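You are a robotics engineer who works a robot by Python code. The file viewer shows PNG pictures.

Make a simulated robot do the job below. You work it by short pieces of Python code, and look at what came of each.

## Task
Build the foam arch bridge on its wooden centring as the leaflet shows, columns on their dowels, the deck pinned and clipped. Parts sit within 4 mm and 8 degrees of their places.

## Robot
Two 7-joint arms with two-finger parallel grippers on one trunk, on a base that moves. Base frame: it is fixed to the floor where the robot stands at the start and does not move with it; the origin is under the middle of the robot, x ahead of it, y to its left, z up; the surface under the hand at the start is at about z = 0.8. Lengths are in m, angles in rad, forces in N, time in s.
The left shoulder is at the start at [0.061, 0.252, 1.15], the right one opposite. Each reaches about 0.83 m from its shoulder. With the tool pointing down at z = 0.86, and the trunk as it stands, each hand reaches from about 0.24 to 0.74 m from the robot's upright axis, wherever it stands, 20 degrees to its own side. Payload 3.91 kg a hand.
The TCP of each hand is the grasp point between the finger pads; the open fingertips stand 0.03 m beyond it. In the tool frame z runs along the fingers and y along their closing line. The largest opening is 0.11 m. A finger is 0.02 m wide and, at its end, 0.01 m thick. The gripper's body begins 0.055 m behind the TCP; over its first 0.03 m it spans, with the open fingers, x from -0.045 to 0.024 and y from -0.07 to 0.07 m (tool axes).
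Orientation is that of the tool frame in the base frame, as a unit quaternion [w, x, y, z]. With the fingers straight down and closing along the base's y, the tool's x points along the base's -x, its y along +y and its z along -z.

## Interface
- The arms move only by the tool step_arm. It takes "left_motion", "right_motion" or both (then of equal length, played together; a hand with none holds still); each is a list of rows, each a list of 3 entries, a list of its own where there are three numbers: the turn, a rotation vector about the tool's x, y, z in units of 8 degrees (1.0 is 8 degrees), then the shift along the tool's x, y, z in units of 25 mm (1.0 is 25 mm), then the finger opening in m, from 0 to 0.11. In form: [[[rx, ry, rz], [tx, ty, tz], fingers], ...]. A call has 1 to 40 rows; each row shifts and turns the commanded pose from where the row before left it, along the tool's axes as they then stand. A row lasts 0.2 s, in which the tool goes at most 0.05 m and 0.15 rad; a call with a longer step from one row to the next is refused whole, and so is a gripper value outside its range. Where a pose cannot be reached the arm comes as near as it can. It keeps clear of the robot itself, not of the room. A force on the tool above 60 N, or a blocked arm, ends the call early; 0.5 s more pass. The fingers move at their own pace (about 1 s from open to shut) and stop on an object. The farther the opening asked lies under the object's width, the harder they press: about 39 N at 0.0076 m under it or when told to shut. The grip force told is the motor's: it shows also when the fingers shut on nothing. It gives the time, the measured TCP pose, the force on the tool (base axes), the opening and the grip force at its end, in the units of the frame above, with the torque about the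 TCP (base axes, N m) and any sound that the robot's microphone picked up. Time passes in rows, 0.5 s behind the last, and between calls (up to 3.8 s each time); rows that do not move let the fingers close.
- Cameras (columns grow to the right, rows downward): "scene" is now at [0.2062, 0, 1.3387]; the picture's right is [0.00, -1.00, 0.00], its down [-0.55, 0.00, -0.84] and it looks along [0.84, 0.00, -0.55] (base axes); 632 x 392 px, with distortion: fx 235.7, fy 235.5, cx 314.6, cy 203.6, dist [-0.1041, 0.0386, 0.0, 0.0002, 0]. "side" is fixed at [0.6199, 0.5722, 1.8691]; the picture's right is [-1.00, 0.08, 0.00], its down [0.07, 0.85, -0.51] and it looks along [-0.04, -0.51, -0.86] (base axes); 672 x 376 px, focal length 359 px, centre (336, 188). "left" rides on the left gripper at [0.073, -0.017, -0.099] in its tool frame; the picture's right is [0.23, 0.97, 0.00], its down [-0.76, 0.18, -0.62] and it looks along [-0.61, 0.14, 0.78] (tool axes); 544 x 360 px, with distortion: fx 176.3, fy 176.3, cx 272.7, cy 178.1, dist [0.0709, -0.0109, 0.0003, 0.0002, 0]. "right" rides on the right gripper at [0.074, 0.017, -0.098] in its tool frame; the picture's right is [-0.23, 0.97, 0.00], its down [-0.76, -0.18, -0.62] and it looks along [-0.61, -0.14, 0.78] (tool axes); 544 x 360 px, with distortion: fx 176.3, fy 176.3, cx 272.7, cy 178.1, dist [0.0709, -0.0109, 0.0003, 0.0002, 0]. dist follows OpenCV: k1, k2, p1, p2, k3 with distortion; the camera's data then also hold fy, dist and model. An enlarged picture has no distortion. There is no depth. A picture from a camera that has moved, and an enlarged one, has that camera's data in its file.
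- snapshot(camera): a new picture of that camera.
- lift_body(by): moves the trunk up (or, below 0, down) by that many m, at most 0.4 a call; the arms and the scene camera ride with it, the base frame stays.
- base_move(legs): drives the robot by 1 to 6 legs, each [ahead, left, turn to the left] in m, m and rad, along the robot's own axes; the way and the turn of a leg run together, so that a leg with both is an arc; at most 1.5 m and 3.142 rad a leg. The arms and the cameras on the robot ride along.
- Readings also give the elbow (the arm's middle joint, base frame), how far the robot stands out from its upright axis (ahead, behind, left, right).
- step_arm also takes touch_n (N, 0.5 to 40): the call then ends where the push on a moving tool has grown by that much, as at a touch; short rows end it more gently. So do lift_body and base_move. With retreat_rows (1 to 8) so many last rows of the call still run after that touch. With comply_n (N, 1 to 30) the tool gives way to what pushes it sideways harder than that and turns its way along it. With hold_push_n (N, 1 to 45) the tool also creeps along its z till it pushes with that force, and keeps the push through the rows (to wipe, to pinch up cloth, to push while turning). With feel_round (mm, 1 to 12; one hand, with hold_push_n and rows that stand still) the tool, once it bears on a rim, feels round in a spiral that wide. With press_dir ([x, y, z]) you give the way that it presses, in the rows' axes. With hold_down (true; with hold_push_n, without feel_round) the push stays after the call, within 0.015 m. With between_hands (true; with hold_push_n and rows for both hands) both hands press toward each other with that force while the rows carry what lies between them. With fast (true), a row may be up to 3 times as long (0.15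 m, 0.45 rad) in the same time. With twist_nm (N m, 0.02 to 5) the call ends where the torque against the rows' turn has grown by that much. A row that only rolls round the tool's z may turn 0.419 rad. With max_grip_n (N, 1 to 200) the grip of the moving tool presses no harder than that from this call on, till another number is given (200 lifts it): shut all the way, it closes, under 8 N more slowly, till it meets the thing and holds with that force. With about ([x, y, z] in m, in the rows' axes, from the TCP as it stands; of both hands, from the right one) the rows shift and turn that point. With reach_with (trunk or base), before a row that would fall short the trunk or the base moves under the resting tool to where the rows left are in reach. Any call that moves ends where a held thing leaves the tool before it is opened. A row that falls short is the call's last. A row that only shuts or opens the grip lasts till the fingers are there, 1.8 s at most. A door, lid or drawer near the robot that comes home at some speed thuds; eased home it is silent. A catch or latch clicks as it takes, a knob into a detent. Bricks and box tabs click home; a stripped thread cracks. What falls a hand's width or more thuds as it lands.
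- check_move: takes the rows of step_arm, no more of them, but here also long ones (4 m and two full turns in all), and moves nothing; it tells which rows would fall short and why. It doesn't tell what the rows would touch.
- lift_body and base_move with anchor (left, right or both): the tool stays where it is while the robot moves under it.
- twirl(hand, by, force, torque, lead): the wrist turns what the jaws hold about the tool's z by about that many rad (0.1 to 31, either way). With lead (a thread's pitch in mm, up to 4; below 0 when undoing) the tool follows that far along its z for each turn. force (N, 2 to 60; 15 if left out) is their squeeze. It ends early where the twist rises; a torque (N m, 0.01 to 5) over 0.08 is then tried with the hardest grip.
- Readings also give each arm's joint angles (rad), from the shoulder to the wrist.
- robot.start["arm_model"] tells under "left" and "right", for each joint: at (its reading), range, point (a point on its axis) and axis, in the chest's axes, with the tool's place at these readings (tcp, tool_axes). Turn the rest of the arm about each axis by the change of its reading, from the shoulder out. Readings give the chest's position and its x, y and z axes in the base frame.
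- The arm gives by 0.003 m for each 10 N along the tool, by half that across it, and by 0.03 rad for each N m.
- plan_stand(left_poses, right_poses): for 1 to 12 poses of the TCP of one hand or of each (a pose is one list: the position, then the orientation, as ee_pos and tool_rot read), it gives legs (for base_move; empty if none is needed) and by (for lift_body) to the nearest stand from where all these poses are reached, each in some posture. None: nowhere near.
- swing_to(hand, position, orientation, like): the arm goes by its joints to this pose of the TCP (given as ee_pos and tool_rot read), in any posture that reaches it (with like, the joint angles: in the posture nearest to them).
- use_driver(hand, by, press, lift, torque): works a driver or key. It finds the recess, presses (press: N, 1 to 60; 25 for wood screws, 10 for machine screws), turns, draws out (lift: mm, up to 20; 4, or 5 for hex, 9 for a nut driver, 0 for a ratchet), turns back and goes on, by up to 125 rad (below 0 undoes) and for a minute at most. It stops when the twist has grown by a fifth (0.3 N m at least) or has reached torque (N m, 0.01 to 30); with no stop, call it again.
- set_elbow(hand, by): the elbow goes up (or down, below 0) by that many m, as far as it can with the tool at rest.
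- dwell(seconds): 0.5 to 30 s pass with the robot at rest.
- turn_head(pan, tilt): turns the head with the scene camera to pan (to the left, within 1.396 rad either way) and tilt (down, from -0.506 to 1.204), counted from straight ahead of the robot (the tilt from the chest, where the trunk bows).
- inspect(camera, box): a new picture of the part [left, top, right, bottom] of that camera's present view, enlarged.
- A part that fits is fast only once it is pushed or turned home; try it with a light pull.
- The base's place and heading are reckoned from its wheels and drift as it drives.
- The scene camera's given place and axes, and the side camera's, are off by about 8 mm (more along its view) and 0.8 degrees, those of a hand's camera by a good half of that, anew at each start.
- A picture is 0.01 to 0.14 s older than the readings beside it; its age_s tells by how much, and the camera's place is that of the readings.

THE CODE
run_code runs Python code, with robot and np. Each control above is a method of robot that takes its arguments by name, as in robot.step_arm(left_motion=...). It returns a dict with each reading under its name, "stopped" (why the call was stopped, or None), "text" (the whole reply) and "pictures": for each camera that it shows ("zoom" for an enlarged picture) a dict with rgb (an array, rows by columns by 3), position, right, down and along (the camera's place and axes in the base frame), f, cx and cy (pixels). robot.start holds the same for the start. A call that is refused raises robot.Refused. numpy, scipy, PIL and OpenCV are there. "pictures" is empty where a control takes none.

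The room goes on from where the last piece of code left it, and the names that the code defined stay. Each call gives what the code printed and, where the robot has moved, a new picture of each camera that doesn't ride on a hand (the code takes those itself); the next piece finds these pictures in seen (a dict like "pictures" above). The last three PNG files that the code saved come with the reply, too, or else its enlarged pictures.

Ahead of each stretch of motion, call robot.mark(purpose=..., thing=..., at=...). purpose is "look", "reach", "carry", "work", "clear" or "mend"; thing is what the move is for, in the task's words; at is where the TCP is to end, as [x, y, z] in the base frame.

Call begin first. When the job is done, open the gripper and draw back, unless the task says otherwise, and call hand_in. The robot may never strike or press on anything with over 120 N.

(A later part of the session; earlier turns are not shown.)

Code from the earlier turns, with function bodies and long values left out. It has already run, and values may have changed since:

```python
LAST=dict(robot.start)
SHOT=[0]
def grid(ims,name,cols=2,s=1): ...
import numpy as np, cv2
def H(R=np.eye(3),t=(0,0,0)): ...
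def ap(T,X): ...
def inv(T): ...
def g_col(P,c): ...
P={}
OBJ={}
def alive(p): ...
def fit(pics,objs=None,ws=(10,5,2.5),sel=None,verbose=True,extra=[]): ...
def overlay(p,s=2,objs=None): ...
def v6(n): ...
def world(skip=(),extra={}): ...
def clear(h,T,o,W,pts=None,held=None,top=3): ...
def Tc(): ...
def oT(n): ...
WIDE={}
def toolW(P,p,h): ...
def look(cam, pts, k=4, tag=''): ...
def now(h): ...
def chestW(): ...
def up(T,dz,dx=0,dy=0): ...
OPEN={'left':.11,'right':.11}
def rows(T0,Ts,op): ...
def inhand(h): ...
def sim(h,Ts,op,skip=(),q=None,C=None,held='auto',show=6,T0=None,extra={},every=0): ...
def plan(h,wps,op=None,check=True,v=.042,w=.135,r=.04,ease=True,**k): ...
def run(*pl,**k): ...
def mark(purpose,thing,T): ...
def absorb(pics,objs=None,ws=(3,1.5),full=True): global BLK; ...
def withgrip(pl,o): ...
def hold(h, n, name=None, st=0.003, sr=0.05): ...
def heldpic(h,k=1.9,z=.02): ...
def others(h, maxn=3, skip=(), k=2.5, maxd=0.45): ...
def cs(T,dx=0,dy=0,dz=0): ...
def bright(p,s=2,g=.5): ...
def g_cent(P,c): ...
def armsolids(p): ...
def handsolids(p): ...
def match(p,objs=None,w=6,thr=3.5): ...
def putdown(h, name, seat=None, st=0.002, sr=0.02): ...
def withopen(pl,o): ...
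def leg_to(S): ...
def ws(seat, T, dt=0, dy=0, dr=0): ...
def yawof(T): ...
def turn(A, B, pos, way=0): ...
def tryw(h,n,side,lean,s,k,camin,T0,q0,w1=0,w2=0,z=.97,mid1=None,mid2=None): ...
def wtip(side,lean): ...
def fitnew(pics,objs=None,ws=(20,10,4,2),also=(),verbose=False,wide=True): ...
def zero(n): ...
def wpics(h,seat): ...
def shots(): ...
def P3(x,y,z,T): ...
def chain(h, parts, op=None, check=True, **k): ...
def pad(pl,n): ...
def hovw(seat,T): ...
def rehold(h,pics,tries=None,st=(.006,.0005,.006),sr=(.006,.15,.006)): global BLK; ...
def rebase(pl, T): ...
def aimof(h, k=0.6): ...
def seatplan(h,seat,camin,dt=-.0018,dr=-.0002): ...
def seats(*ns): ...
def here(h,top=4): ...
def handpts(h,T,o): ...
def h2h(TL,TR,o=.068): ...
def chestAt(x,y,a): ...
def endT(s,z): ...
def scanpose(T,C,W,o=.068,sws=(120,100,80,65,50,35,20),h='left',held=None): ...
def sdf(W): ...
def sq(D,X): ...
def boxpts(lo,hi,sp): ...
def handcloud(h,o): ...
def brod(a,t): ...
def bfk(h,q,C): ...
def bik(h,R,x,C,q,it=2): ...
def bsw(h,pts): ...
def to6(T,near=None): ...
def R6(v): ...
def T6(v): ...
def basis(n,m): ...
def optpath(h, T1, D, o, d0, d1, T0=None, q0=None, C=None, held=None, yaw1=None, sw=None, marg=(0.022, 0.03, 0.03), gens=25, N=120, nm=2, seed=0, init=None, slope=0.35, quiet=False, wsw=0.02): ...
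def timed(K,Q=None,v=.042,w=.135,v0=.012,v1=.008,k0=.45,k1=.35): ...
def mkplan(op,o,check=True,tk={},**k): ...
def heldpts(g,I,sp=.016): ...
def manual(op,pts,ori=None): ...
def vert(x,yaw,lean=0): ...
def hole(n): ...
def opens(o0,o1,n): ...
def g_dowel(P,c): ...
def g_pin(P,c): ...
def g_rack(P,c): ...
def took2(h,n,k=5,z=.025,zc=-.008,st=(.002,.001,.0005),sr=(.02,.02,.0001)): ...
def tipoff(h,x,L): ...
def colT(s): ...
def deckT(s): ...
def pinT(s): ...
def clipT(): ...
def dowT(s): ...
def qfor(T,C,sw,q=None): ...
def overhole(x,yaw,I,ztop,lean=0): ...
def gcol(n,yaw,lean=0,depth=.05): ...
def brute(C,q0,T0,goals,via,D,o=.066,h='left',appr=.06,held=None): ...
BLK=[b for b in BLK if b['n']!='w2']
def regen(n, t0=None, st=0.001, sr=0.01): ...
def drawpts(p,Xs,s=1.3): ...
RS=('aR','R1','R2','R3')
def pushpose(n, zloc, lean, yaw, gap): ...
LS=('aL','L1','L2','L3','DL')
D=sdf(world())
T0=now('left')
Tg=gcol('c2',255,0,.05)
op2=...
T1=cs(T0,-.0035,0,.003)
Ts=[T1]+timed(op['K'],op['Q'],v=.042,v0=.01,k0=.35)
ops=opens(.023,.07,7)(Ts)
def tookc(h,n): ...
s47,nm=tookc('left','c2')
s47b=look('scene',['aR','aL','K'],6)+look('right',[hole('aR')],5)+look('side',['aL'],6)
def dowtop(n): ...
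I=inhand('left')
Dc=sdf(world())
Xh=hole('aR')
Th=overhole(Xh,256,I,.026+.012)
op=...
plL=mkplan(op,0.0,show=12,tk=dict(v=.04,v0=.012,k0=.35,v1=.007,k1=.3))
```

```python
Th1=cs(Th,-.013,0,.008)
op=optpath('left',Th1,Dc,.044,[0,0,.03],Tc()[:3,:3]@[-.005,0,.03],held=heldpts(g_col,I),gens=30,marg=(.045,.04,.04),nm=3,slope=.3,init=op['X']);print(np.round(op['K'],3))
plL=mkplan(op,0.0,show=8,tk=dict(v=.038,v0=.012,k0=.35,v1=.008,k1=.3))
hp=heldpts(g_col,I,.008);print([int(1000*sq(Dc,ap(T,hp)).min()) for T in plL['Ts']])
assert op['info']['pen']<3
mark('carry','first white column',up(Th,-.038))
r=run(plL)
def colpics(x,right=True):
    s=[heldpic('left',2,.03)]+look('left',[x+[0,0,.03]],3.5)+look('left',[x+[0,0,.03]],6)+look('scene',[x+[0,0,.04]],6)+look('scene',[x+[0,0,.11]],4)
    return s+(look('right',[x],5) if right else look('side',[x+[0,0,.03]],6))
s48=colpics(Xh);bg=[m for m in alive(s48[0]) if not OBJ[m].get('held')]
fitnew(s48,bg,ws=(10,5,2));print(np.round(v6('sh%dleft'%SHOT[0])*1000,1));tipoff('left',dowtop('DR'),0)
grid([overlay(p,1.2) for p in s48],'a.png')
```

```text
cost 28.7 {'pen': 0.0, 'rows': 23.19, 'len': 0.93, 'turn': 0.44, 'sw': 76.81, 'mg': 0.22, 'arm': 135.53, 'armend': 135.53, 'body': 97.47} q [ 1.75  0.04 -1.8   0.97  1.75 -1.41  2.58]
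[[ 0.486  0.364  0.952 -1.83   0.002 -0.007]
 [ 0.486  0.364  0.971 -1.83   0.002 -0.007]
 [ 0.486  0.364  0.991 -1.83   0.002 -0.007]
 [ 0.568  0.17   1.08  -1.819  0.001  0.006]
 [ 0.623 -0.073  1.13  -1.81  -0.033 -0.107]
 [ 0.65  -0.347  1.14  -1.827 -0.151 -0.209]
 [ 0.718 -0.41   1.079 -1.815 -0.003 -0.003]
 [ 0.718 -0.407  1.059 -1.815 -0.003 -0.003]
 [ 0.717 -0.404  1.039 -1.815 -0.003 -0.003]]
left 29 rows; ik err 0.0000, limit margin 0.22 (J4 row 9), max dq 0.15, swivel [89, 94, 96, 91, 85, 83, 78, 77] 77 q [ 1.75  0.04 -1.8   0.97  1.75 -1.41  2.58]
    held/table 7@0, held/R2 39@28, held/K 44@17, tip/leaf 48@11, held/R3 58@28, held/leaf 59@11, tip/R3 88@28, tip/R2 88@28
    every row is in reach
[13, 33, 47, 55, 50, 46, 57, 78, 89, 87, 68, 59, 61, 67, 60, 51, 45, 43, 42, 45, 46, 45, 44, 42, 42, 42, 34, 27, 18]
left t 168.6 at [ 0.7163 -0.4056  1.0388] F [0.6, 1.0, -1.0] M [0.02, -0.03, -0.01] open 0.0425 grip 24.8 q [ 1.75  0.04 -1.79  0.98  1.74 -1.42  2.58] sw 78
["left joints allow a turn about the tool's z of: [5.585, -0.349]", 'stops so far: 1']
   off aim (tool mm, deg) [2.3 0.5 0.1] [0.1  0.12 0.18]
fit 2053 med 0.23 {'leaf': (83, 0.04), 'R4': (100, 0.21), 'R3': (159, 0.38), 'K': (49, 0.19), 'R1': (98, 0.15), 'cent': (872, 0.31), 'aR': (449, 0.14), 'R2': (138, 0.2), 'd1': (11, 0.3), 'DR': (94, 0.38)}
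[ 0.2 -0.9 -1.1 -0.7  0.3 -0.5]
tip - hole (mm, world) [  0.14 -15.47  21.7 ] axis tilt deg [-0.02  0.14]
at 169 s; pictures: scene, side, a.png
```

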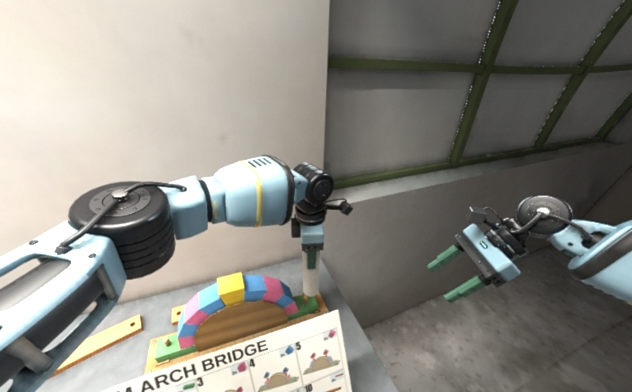

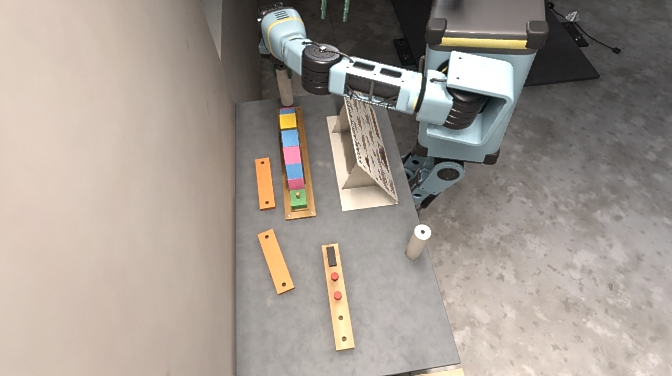

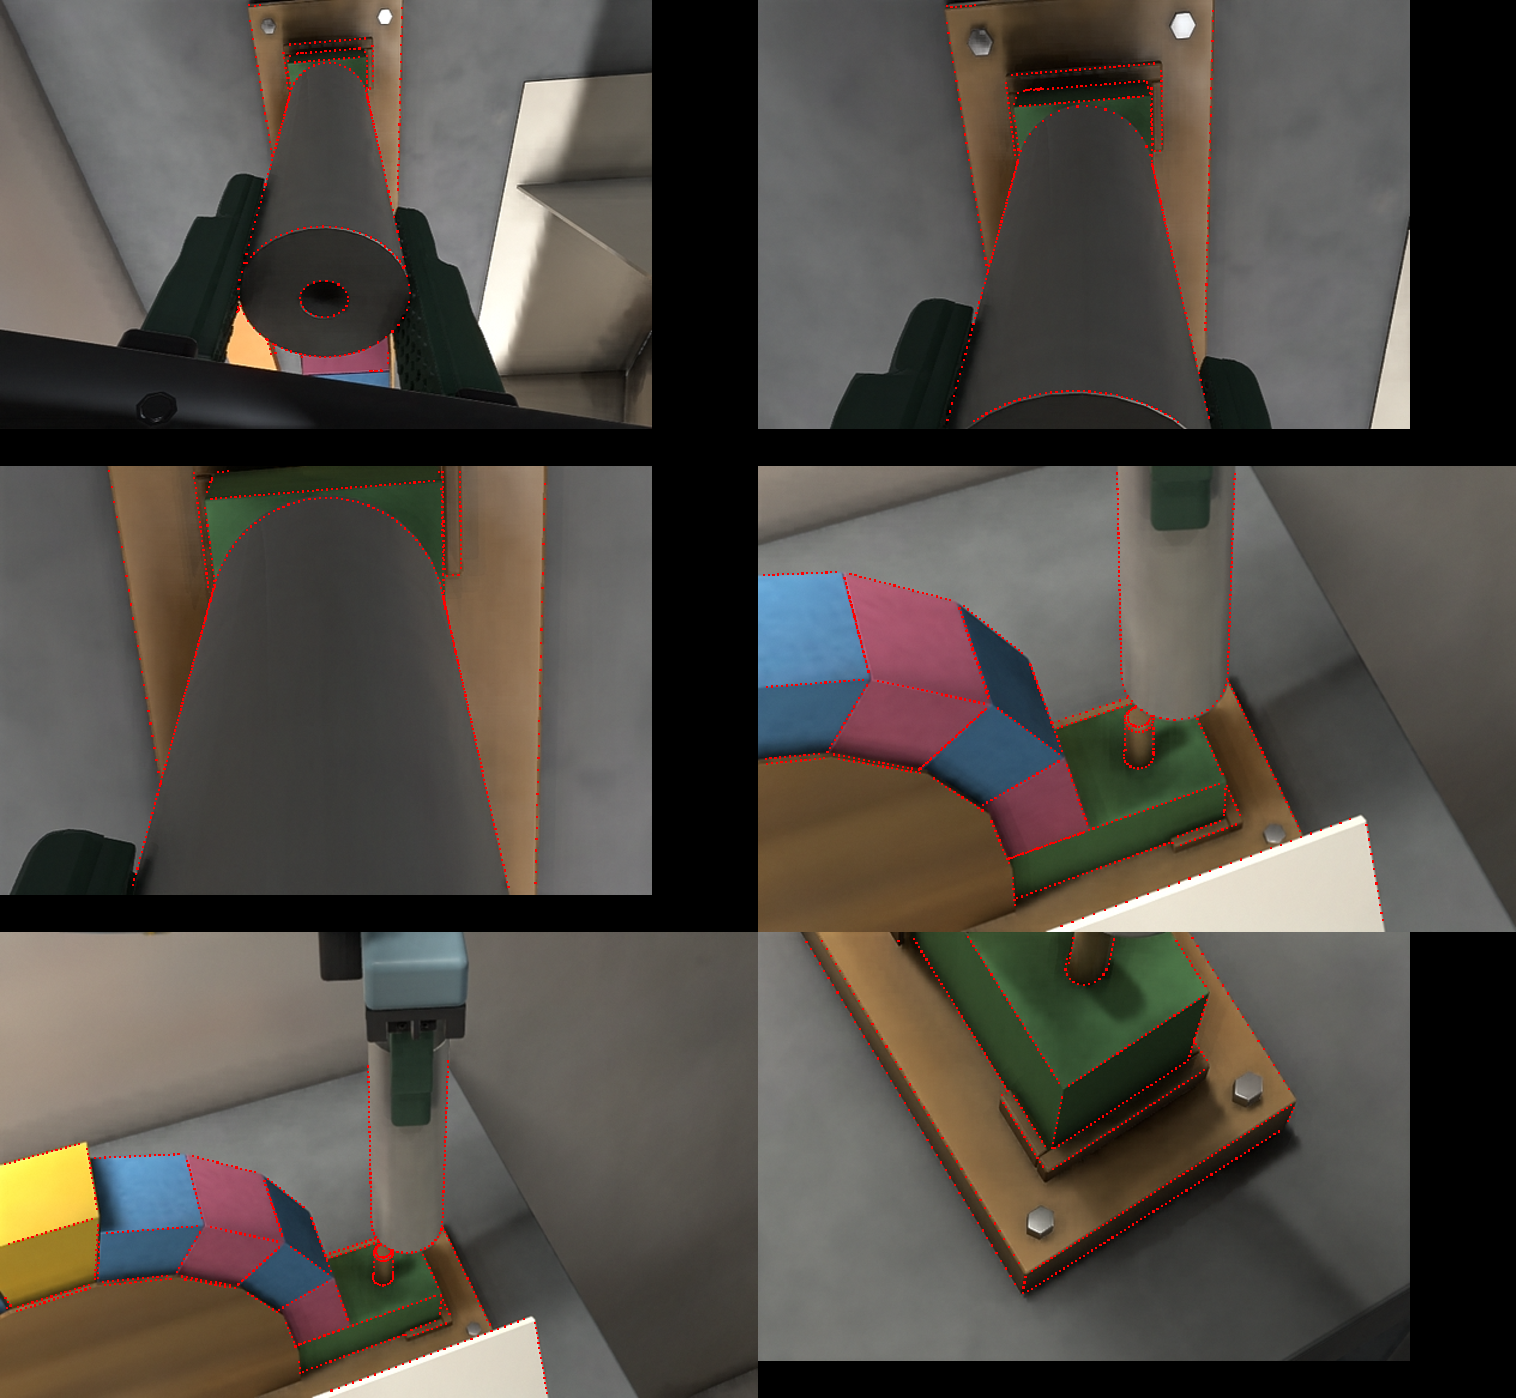

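```python
absorb(s48,ws=(2,1.5));I=inhand('left');Xh=hole('aR');Xd=dowtop('DR');Xa=np.r_[(Xh[:2]+Xd[:2])/2,Xh[2]];tipoff('left',Xd,0)
Tb=overhole(Xa,256,I,0)
plL=plan('left',[up(Tb,.039),up(Tb,.0295)],v=.005,r=.004,check=False);print(len(plL['rows']))
r=run(plL,touch_n=3)
s49=colpics(Xh);fitnew(s49,ws=(8,4,2));print(np.round(v6('sh%dleft'%SHOT[0])*1000,1));tipoff('left',Xd,0);tipoff('left',Xh,0)
grid([overlay(p,1.2) for p in s49[1:4]+s49[5:]],'a.png')
```

```text
n 147851 par 969 med 0.168 <1px 0.964
n 147834 par 969 med 0.168 <1px 0.964
tip - hole (mm, world) [  0.14 -15.77  21.3 ] axis tilt deg [-0.08  0.33]
7
left t 170.4 at [ 0.717  -0.3874  1.0213] F [0.1, 0.0, -0.6] M [0.0, 0.03, -0.05] open 0.0425 grip 24.6 q [ 1.73  0.1  -1.8   1.06  1.71 -1.39  2.62] sw 78
["left joints allow a turn about the tool's z of: [5.585, -0.349]", 'stops so far: 1']
   off aim (tool mm, deg) [-3.5  0.7  1.3] [ 0.17  0.26 -0.25]
fit 2650 med 0.21 {'leaf': (83, 0.04), 'R4': (93, 0.3), 'R3': (154, 0.29), 'K': (49, 0.16), 'R1': (98, 0.11), 'cent': (902, 0.27), 'aR': (520, 0.22), 'R2': (138, 0.11), 'd1': (7, 0.2), 'c2h': (598, 0.14), 'DR': (8, 0.09)}
[ 0.5 -0.7 -0.7 -1.  -1.1 -0.8]
tip - hole (mm, world) [0.7  2.59 3.54] axis tilt deg [-0.06  0.22]
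tip - hole (mm, world) [ 1.04  2.21 28.92] axis tilt deg [-0.06  0.22]
at 170 s; pictures: scene, side, a.png
```

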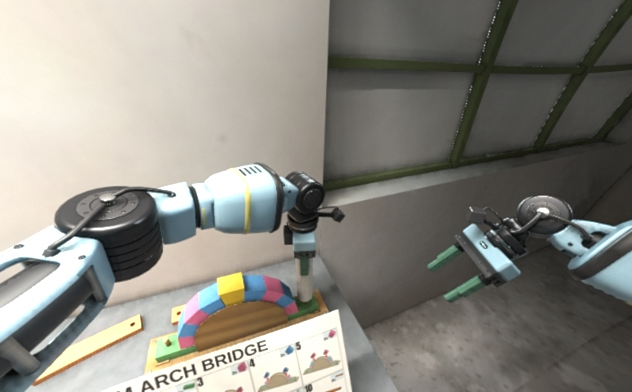

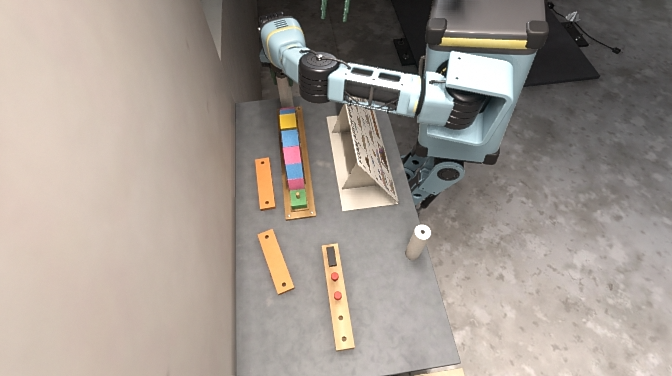

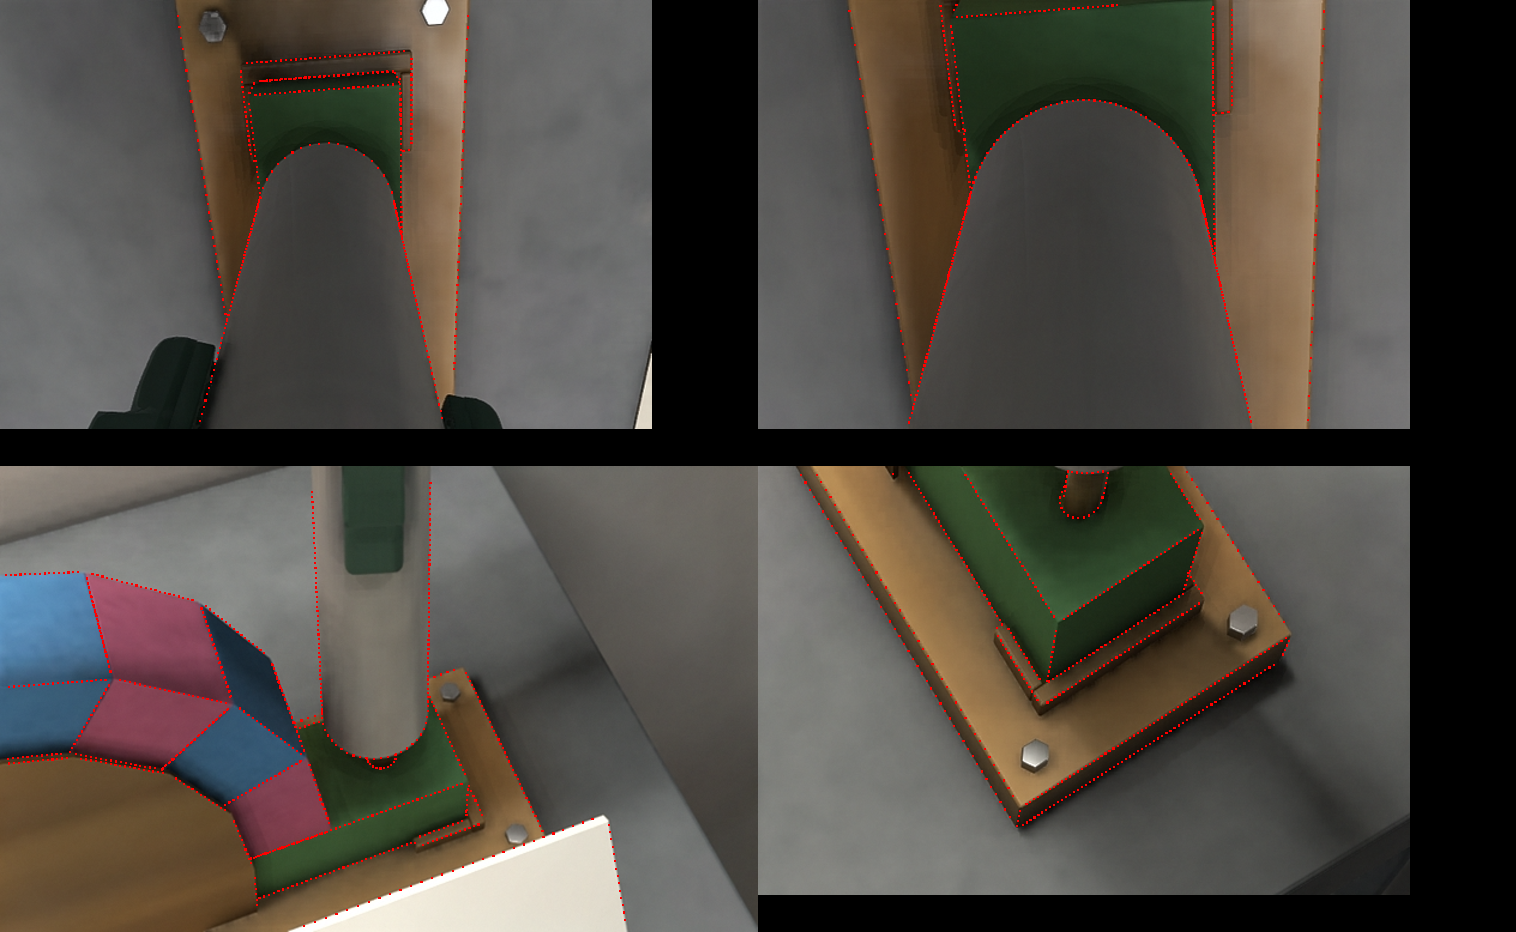

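```python
absorb(s49,ws=(1.5,));Xh=hole('aR');Xd=dowtop('DR');Xa=np.r_[(Xh[:2]+Xd[:2])/2,Xh[2]];e=tipoff('left',Xa,0)
T0=now('left');A=H(t=[-.7*e[0],-.6*e[1],-.0015])@T0;B=up(A,-.0095)
plL=chain('left',[([A],.0008,.001),([B],.0022,.001)],check=False);print(len(plL['rows']))
mark('work','first white column',Tb)
r=run(plL,touch_n=4)
s50=colpics(Xh);fitnew(s50,ws=(8,4,2));print(np.round(v6('sh%dleft'%SHOT[0])*1000,1));tipoff('left',Xh,0)
grid([overlay(p,1.2) for p in s50[1:4]+s50[5:]],'a.png')
```

```text
n 150477 par 987 med 0.168 <1px 0.964
tip - hole (mm, world) [ 0.89  2.34 28.87] axis tilt deg [-0.06  0.26]
11
left t 172.7 at [ 0.7154 -0.389   1.0114] F [0.5, -0.6, -0.7] M [0.0, 0.02, 0.02] open 0.0425 grip 24.9 q [ 1.71  0.09 -1.8   1.05  1.7  -1.38  2.62] sw 78
["left joints allow a turn about the tool's z of: [5.585, -0.349]", 'stops so far: 1']
   off aim (tool mm, deg) [ 0.   1.6 -0.5] [ 0.06  0.06 -0.  ]
fit 2608 med 0.18 {'leaf': (83, 0.03), 'R4': (94, 0.27), 'R3': (153, 0.24), 'K': (49, 0.1), 'R1': (98, 0.08), 'cent': (893, 0.25), 'aR': (455, 0.21), 'R2': (138, 0.12), 'd1': (8, 0.38), 'c2h': (637, 0.11)}
[ 0.  -1.1 -0.2 -0.8 -1.3 -0.7]
tip - hole (mm, world) [-0.1   0.82 18.49] axis tilt deg [-0.07  0.25]
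at 173 s; pictures: scene, side, a.png
```

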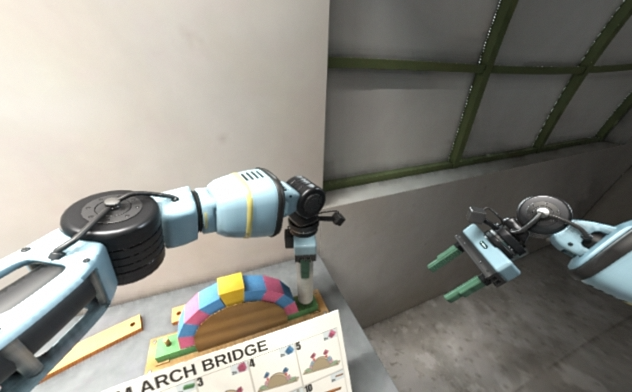

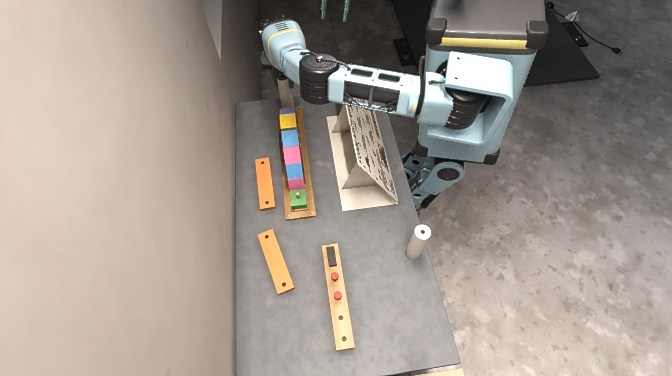

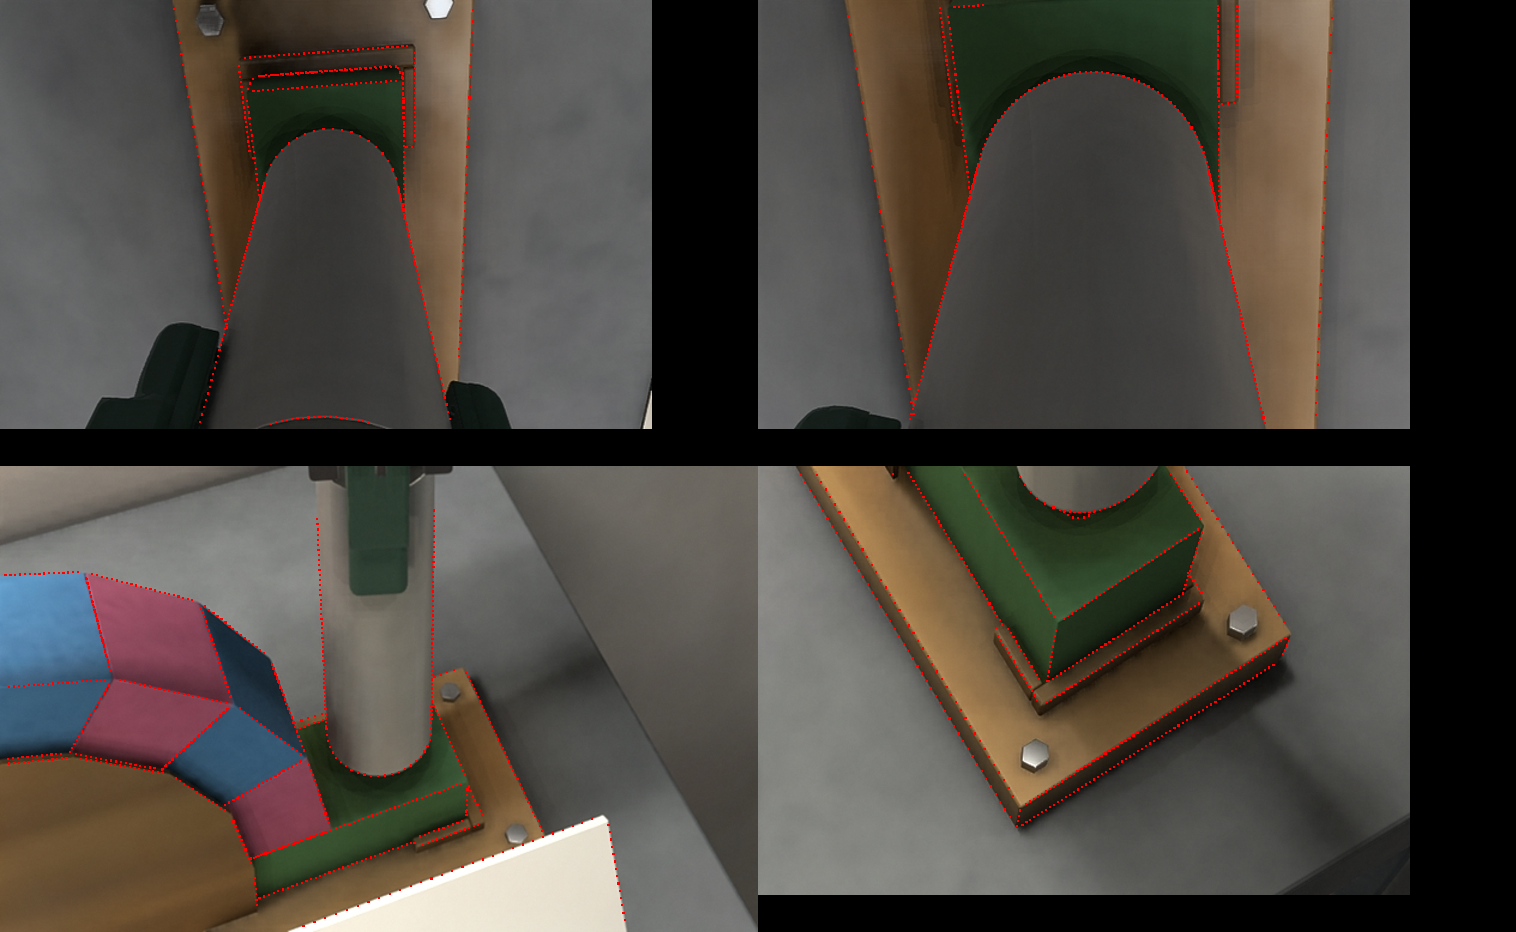

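```python
T0=now('left');B=H(t=[0,-.0003,-.0185-.0028])@T0
plL=plan('left',[B],v=.0032,ease=False,check=False)
r=run(plL,touch_n=8)
s51=colpics(Xh)
for n in RS: regen(n,st=.001)
bg=[m for m in alive(s51[0]) if m not in RS];fitnew(s51,bg,ws=(6,3,2));fit(s51,RS,ws=(6,3,2),sel=lambda k:k.split('.')[0] in RS);seats(*RS)
print(np.round(v6('sh%dleft'%SHOT[0])*1000,1));tipoff('left',hole('aR'),0)
grid([overlay(p,1.2) for p in s51[1:4]+s51[5:]],'a.png')
```

```text
left t 175.0 at [ 0.7168 -0.3894  0.9941] F [0.8, -0.6, 0.8] M [-0.06, -0.03, -0.02] open 0.0425 grip 25.0 q [ 1.69  0.08 -1.83  1.03  1.71 -1.34  2.6 ] sw 77
STOPPED: stopped in row 7 (left hand): the force on the tool changed by as much as was asked; the commanded pose now lies on the row's line, as far along as the tool got
["left joints allow a turn about the tool's z of: [5.585, -0.349]", 'stops so far: 1', "stopped in row 7 (left hand): the force on the tool changed by as much as was asked; the commanded pose now lies on the row's line, as far along as the tool got"]
   off aim (tool mm, deg) [-0.3 -0.3 -3.8] [ 0.12 -0.01  0.06]
fit 1807 med 0.20 {'leaf': (86, 0.04), 'R4': (94, 0.22), 'K': (49, 0.12), 'cent': (886, 0.28), 'd1': (11, 0.43), 'c2h': (681, 0.15)}
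n 833 par 24 med 0.22 <1px 0.946
n 839 par 24 med 0.207 <1px 0.969
n 841 par 24 med 0.195 <1px 0.976
aR [0.2 0.4 1.1] [-0.1  0.2  0.2] | R1 [0.1 0.  0.6] [-0.1 -0.  -0.1] | R2 [0.9 0.2 0.2] [-0.2 -0.  -0.1] | R3 [ 0.3 -0.8  0.6] [-0.2 -0.3 -0.3] | 
[ 0.2 -0.   0.  -1.1 -0.1 -0.6]
tip - hole (mm, world) [0.54 0.44 0.7 ] axis tilt deg [-0.12  0.25]
at 175 s; pictures: scene, side, a.png
```

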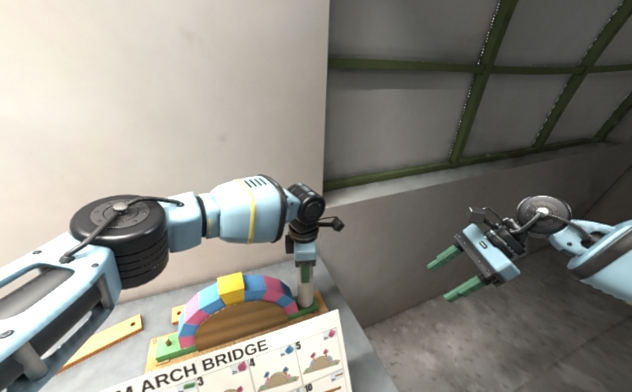

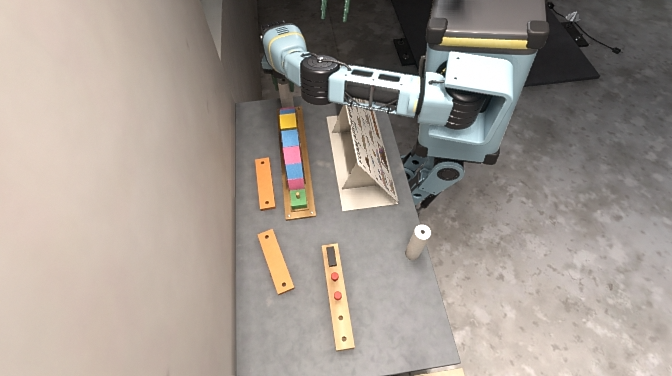

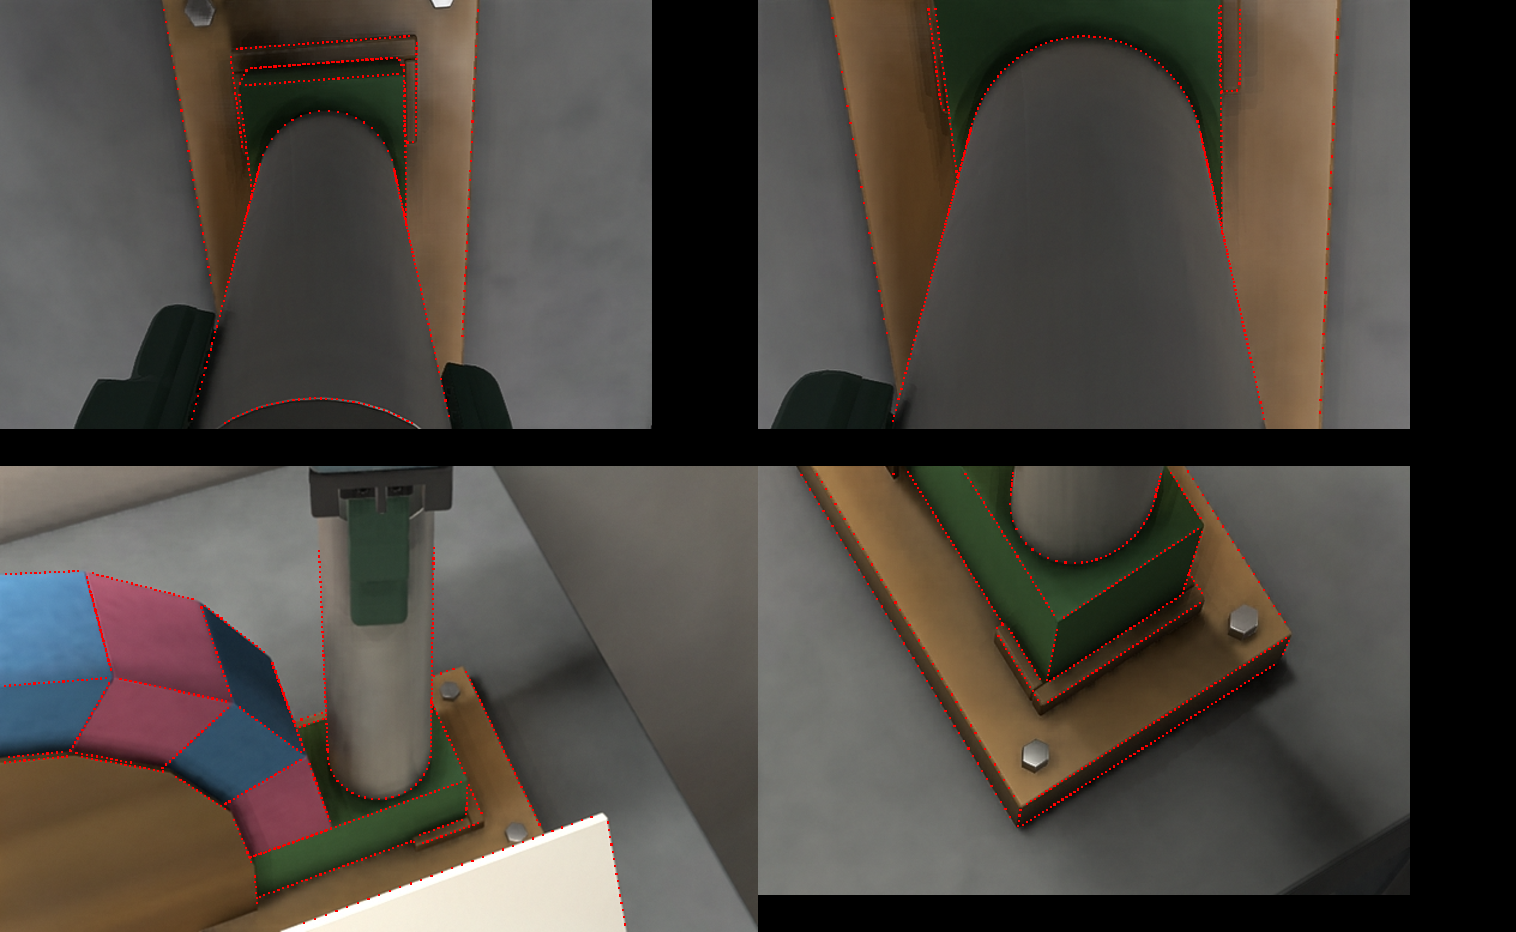

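```python
absorb(s50+s51,ws=(1.5,));tipoff('left',hole('aR'),0)
TCR=OBJ[nm]['T'](P,WIDE[SHOT[0]]['left']);EXR={'CR':(g_col,TCR)};D=sdf(world((),EXR));T0=now('left');q0=np.array(LAST['left_joint angles'])
yaws=list(range(0,270,15));print('    ',yaws)
for le in(-35,-28,-20,20,28,35):
    o=brute(chestW(),q0,T0,[(gcol('c1',y,le,.065),y) for y in yaws],[(.66,-.1,1.09),(.56,.2,1.04),(.44,.28,1.0)],D)
    print('%3d'%le,' '.join('   x   ' if e>2e-3 else '%5.2fJ%d'%(m,j) for e,m,j in zip(o['err'],o['mg'],o['mj'])))
```

```text
n 155731 par 1047 med 0.168 <1px 0.964
tip - hole (mm, world) [0.54 0.4  0.68] axis tilt deg [-0.1   0.25]
     [0, 15, 30, 45, 60, 75, 90, 105, 120, 135, 150, 165, 180, 195, 210, 225, 240, 255]
-35 -0.89J2 -0.97J2 -1.02J2 -1.03J2 -0.96J7 -1.44J7 -1.91J7 -2.30J7 -2.64J7 -2.93J7 -3.19J7 -3.43J7 -3.64J7 -3.83J7 -4.00J7 -4.17J7 -4.33J7 -4.48J7
-28 -0.80J2 -0.86J2 -0.88J2 -0.86J2 -1.10J7 -1.54J7 -1.97J7 -2.33J7 -2.65J7 -2.92J7 -3.16J7 -3.39J7 -3.59J7 -3.79J7 -3.97J7 -4.15J7 -4.32J7 -4.49J7
-20 -0.68J2 -0.71J2 -0.71J2 -0.84J7 -1.21J7 -1.59J7 -1.95J7 -2.29J7 -2.58J7 -2.85J7 -3.09J7 -3.32J7 -3.53J7 -3.73J7 -3.93J7 -4.12J7 -4.31J7 -4.50J7
 20 -0.54J7 -0.71J7 -0.89J7 -1.06J7 -1.24J7 -1.42J7 -1.61J7 -1.80J7 -2.00J7 -2.21J7 -2.43J7 -2.66J7 -2.91J7 -3.17J7 -3.45J7 -3.75J7 -4.08J7 -4.42J7
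 28 -0.61J7 -0.76J7 -0.91J7 -1.06J7 -1.22J7 -1.38J7 -1.55J7 -1.72J7 -1.90J7 -2.09J7 -2.29J7 -2.51J7 -2.75J7 -3.00J7 -3.28J7 -3.58J7 -3.91J7 -4.28J7
 35 -0.66J7 -0.79J7 -0.92J7 -1.06J7 -1.20J7 -1.34J7 -1.49J7 -1.65J7 -1.81J7 -1.98J7 -2.17J7 -2.38J7 -2.61J7 -2.86J7 -3.13J7 -3.41J7 -3.73J7 -4.10J7
at 175 s; pictures: none, as the robot has not moved
```

```python
print('    ',yaws)
for le in(-35,-28,-20,20,28,35):
    o=brute(chestW(),q0,T0,[(gcol('c1',y,le,.065),y-360) for y in yaws],[(.66,-.1,1.09),(.56,.2,1.04),(.44,.28,1.0)],D)
    print('%3d'%le,' '.join('   x   ' if e>2e-3 else '%5.2fJ%d'%(m,j) for e,m,j in zip(o['err'],o['mg'],o['mj'])))
for y,le in((215,-22),(210,-28),(30,22),(30,30)):
    Tg=gcol('c1',y,le,.065);print(y,le,clear('left',Tg,.07,world(),top=4))
    op=optpath('left',Tg,D,.07,[0,0,.05],-Tg[:3,2]*.035+[0,0,.025],yaw1=y-256,gens=25,marg=(.04,.04,.04),slope=.3,nm=3);print(np.round(op['K'][3:6],3))
```

```text
[0, 15, 30, 45, 60, 75, 90, 105, 120, 135, 150, 165, 180, 195, 210, 225, 240, 255]
-35 -0.23J2 -0.28J2 -0.20J2 -0.18J3 -0.21J3 -0.20J4 -0.18J4 -0.14J4 -0.08J4 -0.02J4  0.05J4  0.12J4  0.19J4  0.25J4  0.26J2  0.15J2  0.04J2 -0.08J2
-28 -0.22J2 -0.27J2 -0.24J2 -0.17J4 -0.20J4 -0.20J4 -0.19J4 -0.15J4 -0.10J4 -0.05J4  0.01J4  0.07J4  0.13J4  0.18J4  0.17J2  0.08J2 -0.02J2 -0.12J2
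-20 -0.27J2 -0.28J2 -0.25J2 -0.17J2 -0.18J4 -0.18J4 -0.17J4 -0.14J4 -0.11J4 -0.07J4 -0.02J4  0.02J4  0.06J4  0.10J4  0.07J2 -0.00J2 -0.08J2 -0.16J2
 20  0.06J4  0.10J4  0.07J2 -0.00J2 -0.08J2 -0.15J2 -0.23J2 -0.30J2 -0.37J2 -0.44J2 -0.49J2 -0.53J2 -0.56J2 -0.56J2 -0.53J2 -0.46J2 -0.35J2 -0.20J2
 28  0.13J4  0.18J4  0.14J2  0.05J2 -0.04J2 -0.14J2 -0.23J2 -0.32J2 -0.41J2 -0.50J2 -0.56J2 -0.61J2 -0.64J2 -0.66J2 -0.64J2 -0.56J2 -0.37J2 -0.20J4
 35  0.19J4  0.25J4  0.19J2  0.09J2 -0.01J2 -0.12J2 -0.23J2 -0.33J2 -0.44J2 -0.53J2 -0.61J2 -0.65J2 -0.66J2 -0.70J2 -0.71J2 -0.62J2 -0.35J2 -0.21J3
215 -22 [(13, 'fin-1', 'c1'), (14, 'body', 'c1'), (21, 'back', 'c1'), (43, 'flange', 'c1')]
cost 40.6 {'pen': 11.01, 'rows': 22.44, 'len': 0.89, 'turn': 0.99, 'sw': 69.93, 'mg': 0.11, 'arm': 52.31, 'armend': 52.31, 'body': 16.12} q [ 1.65  2.4  -2.16  2.35  1.45 -1.35  0.89]
[[ 0.703 -0.264  1.087 -2.023 -0.385 -0.161]
 [ 0.636 -0.038  1.082 -2.365 -0.489 -0.016]
 [ 0.503  0.183  1.077 -2.419 -0.495 -0.047]]
210 -28 [(13, 'fin-1', 'c1'), (14, 'body', 'c1'), (21, 'back', 'c1'), (42, 'flange', 'c1')]
cost 35.3 {'pen': 5.96, 'rows': 22.46, 'len': 0.9, 'turn': 0.96, 'sw': 78.83, 'mg': 0.15, 'arm': 51.26, 'armend': 51.26, 'body': 14.93} q [ 1.82  2.41 -2.21  2.3   1.48 -1.57  0.8 ]
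[[ 0.695 -0.234  1.097 -1.995 -0.174 -0.139]
 [ 0.624 -0.022  1.114 -2.348 -0.356 -0.076]
 [ 0.461  0.203  1.084 -2.439 -0.39  -0.085]]
30 22 [(13, 'fin-1', 'c1'), (14, 'body', 'c1'), (22, 'back', 'c1'), (43, 'flange', 'c1')]
cost 54.9 {'pen': 10.14, 'rows': 34.18, 'len': 0.91, 'turn': 4.03, 'sw': 76.44, 'mg': 0.1, 'arm': 52.2, 'armend': 52.2, 'body': 16.05} q [ 1.76  2.44 -2.19  2.36  1.4  -1.47 -2.32]
[[ 0.708 -0.236  1.092 -2.807 -0.279  0.21 ]
 [ 0.63  -0.023  1.125 -3.773 -0.049  0.478]
 [ 0.469  0.205  1.092 -5.23   0.462  0.472]]
30 30 [(13, 'fin-1', 'c1'), (14, 'body', 'c1'), (21, 'back', 'c1'), (42, 'flange', 'c1')]
cost 49.5 {'pen': 5.5, 'rows': 34.65, 'len': 0.9, 'turn': 3.96, 'sw': 78.72, 'mg': 0.16, 'arm': 51.08, 'armend': 51.08, 'body': 14.79} q [ 1.83  2.39 -2.22  2.28  1.5  -1.59 -2.34]
[[ 0.684 -0.222  1.111 -2.839 -0.243  0.278]
 [ 0.59  -0.012  1.131 -3.888  0.118  0.542]
 [ 0.44   0.199  1.09  -4.989  0.396  0.37 ]]
at 175 s; pictures: none, as the robot has not moved
```

```python
Tg=gcol('c1',20,33,.062);print(clear('left',Tg,.07,world(),top=4))
op=optpath('left',Tg,D,.07,[0,0,.055],-Tg[:3,2]*.05+[0,0,.02],yaw1=-236,gens=40,marg=(.04,.04,.04),slope=.3,nm=3);print(np.round(op['K'],3))
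plL=mkplan(op,.07,held=None,extra=EXR,show=12,tk=dict(v=.04,w=.145,v0=.01,k0=.35))
I=inv(Tg)@oT('c1');Dc=sdf(world(('c1',),EXR))
for y in(40,70,93):
    Th=overhole(hole('aL'),y,I,.026+.018,33)
    op2=optpath('left',Th,Dc,.044,[0.01,0,.025],[0,0.005,.03],T0=Tg,q0=op['q'],held=heldpts(g_col,I),gens=20,marg=(.04,.04,.04),nm=2);print(np.round(op2['K'][3:-2],3))
```

```text
[(13, 'fin1', 'c1'), (16, 'body', 'c1'), (23, 'back', 'c1'), (44, 'flange', 'c1')]
cost 44.3 {'pen': 0.56, 'rows': 35.72, 'len': 0.88, 'turn': 4.1, 'sw': 75.27, 'mg': 0.19, 'arm': 53.55, 'armend': 53.55, 'body': 17.48} q [ 1.78  2.29 -2.23  2.28  1.51 -1.6  -2.43]
[[ 0.717 -0.39   0.994 -1.81  -0.002 -0.002]
 [ 0.717 -0.39   1.03  -1.81  -0.002 -0.002]
 [ 0.717 -0.39   1.067 -1.81  -0.002 -0.002]
 [ 0.679 -0.22   1.105 -2.841 -0.077  0.185]
 [ 0.633 -0.048  1.144 -3.859  0.114  0.357]
 [ 0.516  0.096  1.115 -4.898  0.431  0.272]
 [ 0.387  0.204  1.017 -5.934  0.576  0.   ]
 [ 0.37   0.198  0.976 -5.934  0.576  0.   ]
 [ 0.353  0.192  0.935 -5.934  0.576  0.   ]]
left 37 rows; ik err 0.0000, limit margin 0.19 (J6 row 31), max dq 0.19, swivel [76, 79, 86, 93, 94, 88, 75] 75 q [ 1.79  2.29 -2.23  2.28  1.51 -1.61 -2.43]
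    fin/CR 13@0, tip/CR 13@1, tip/c1 13@33, fin/c1 13@34, body/c1 16@36, back/c1 23@36, tip/leaf 39@22, flange/c1 44@36, body/CR 46@0, tip/K 49@7, tip/R3 51@0, tip/R2 52@0
    every row is in reach
cost 14.1 {'pen': 0.0, 'rows': 11.6, 'len': 0.46, 'turn': 0.35, 'sw': 71.89, 'mg': 0.21, 'arm': 73.8, 'armend': 74.04, 'body': 42.62} q [ 1.9   1.12 -2.1   1.56  2.25 -1.36 -1.87]
[[ 0.475  0.125  0.998  0.46   0.579 -0.001]
 [ 0.586  0.056  1.029  0.583  0.58  -0.   ]
 [ 0.696 -0.014  1.06   0.698  0.576  0.   ]]
cost 15.5 {'pen': 0.0, 'rows': 11.6, 'len': 0.46, 'turn': 0.87, 'sw': 74.52, 'mg': 0.21, 'arm': 106.26, 'armend': 116.39, 'body': 55.01} q [ 1.96  1.29 -2.14  1.74  2.19 -1.07 -1.39]
[[ 0.476  0.124  0.998  0.635  0.581 -0.001]
 [ 0.587  0.055  1.029  0.929  0.578  0.002]
 [ 0.696 -0.014  1.06   1.222  0.576  0.   ]]
cost 16.7 {'pen': 0.0, 'rows': 11.6, 'len': 0.46, 'turn': 1.27, 'sw': 77.15, 'mg': 0.21, 'arm': 111.44, 'armend': 148.75, 'body': 64.25} q [ 2.    1.4  -2.16  1.9   1.99 -0.87 -0.91]
[[ 0.476  0.125  0.998  0.768  0.581 -0.002]
 [ 0.588  0.056  1.031  1.199  0.577 -0.005]
 [ 0.696 -0.014  1.06   1.623  0.576  0.   ]]
at 175 s; pictures: scene, side
```

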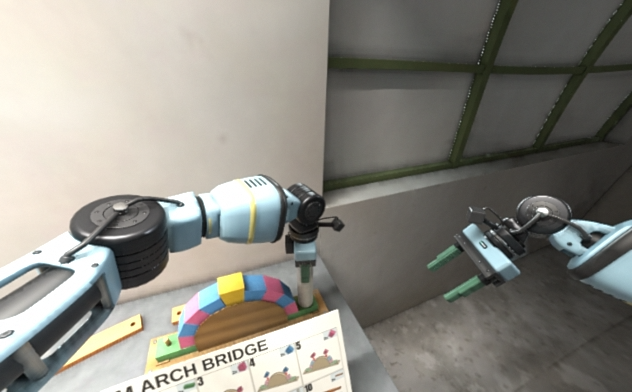

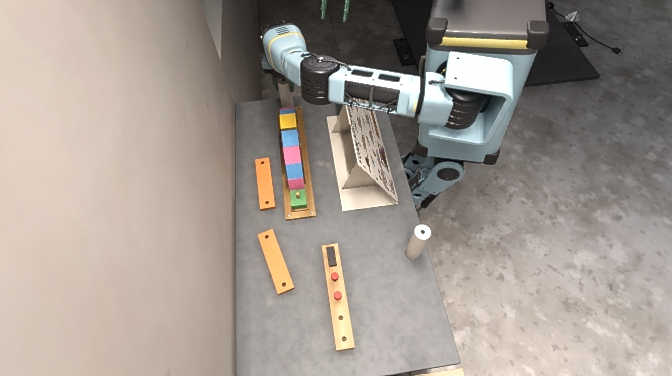

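```python
putdown('left','CR',colT(-1),st=.001,sr=.006)
mark('clear','first white column',up(T0,.06))
r=robot.step_arm(left_motion=[[[0,0,0],[0,0,0],.07]]);OPEN.update(left=.07)
mark('reach','second white column',Tg)
r=run(withgrip(plL,0.0))
s52,nm=tookc('left','c1')
s52b=look('scene',[oT('CR')[:3,3]+[0,0,.09]],4)+look('scene',['aR'],6)+look('side',[oT('CR')[:3,3]+[0,0,.15]],6)+look('right',[hole('aR')],5)
fitnew(s52b,ws=(8,4,2),also=('CR',));seats('CR');grid([overlay(p,1.2) for p in s52b],'b.png')
```

```text
left t 184.6 at [0.3525 0.1949 0.9375] F [0.4, 0.6, -1.0] M [-0.03, 0.03, 0.02] open 0.0433 grip 25.1 q [ 1.57  2.21 -2.14  2.28  1.58 -1.45 -2.44] sw 65
["left joints allow a turn about the tool's z of: [0.524, -5.411]", 'stops so far: 1']
   off aim (tool mm, deg) [-1.2 -3.2 -2.3] [0.1  0.27 0.06]
no background need at least one array to concatenate
n 242 par 6 med 2.021 <1px 0.227
n 296 par 6 med 0.177 <1px 0.885
n 293 par 6 med 0.164 <1px 0.935
n 290 par 6 med 0.168 <1px 0.962
moved by grip [ -2.1   1.8   1.8 -10.8  -4.    0. ] bottom in tool [ 74.38   1.62 113.22] top [-14.67  -0.15 -25.44] shot [-3.5 -0.9  0.1 -0.   0.5  2.9]
fit 2117 med 0.17 {'leaf': (155, 0.09), 'R4': (164, 0.17), 'R3': (196, 0.28), 'K': (70, 0.18), 'R1': (112, 0.19), 'CR': (416, 0.13), 'cent': (598, 0.18), 'aR': (269, 0.19), 'L4': (3, 0.51), 'R2': (134, 0.31)}
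CR [-0.4 -1.2  0.5] [-0.  0. -0.] |
at 185 s; pictures: scene, side, a.png, b.png
```

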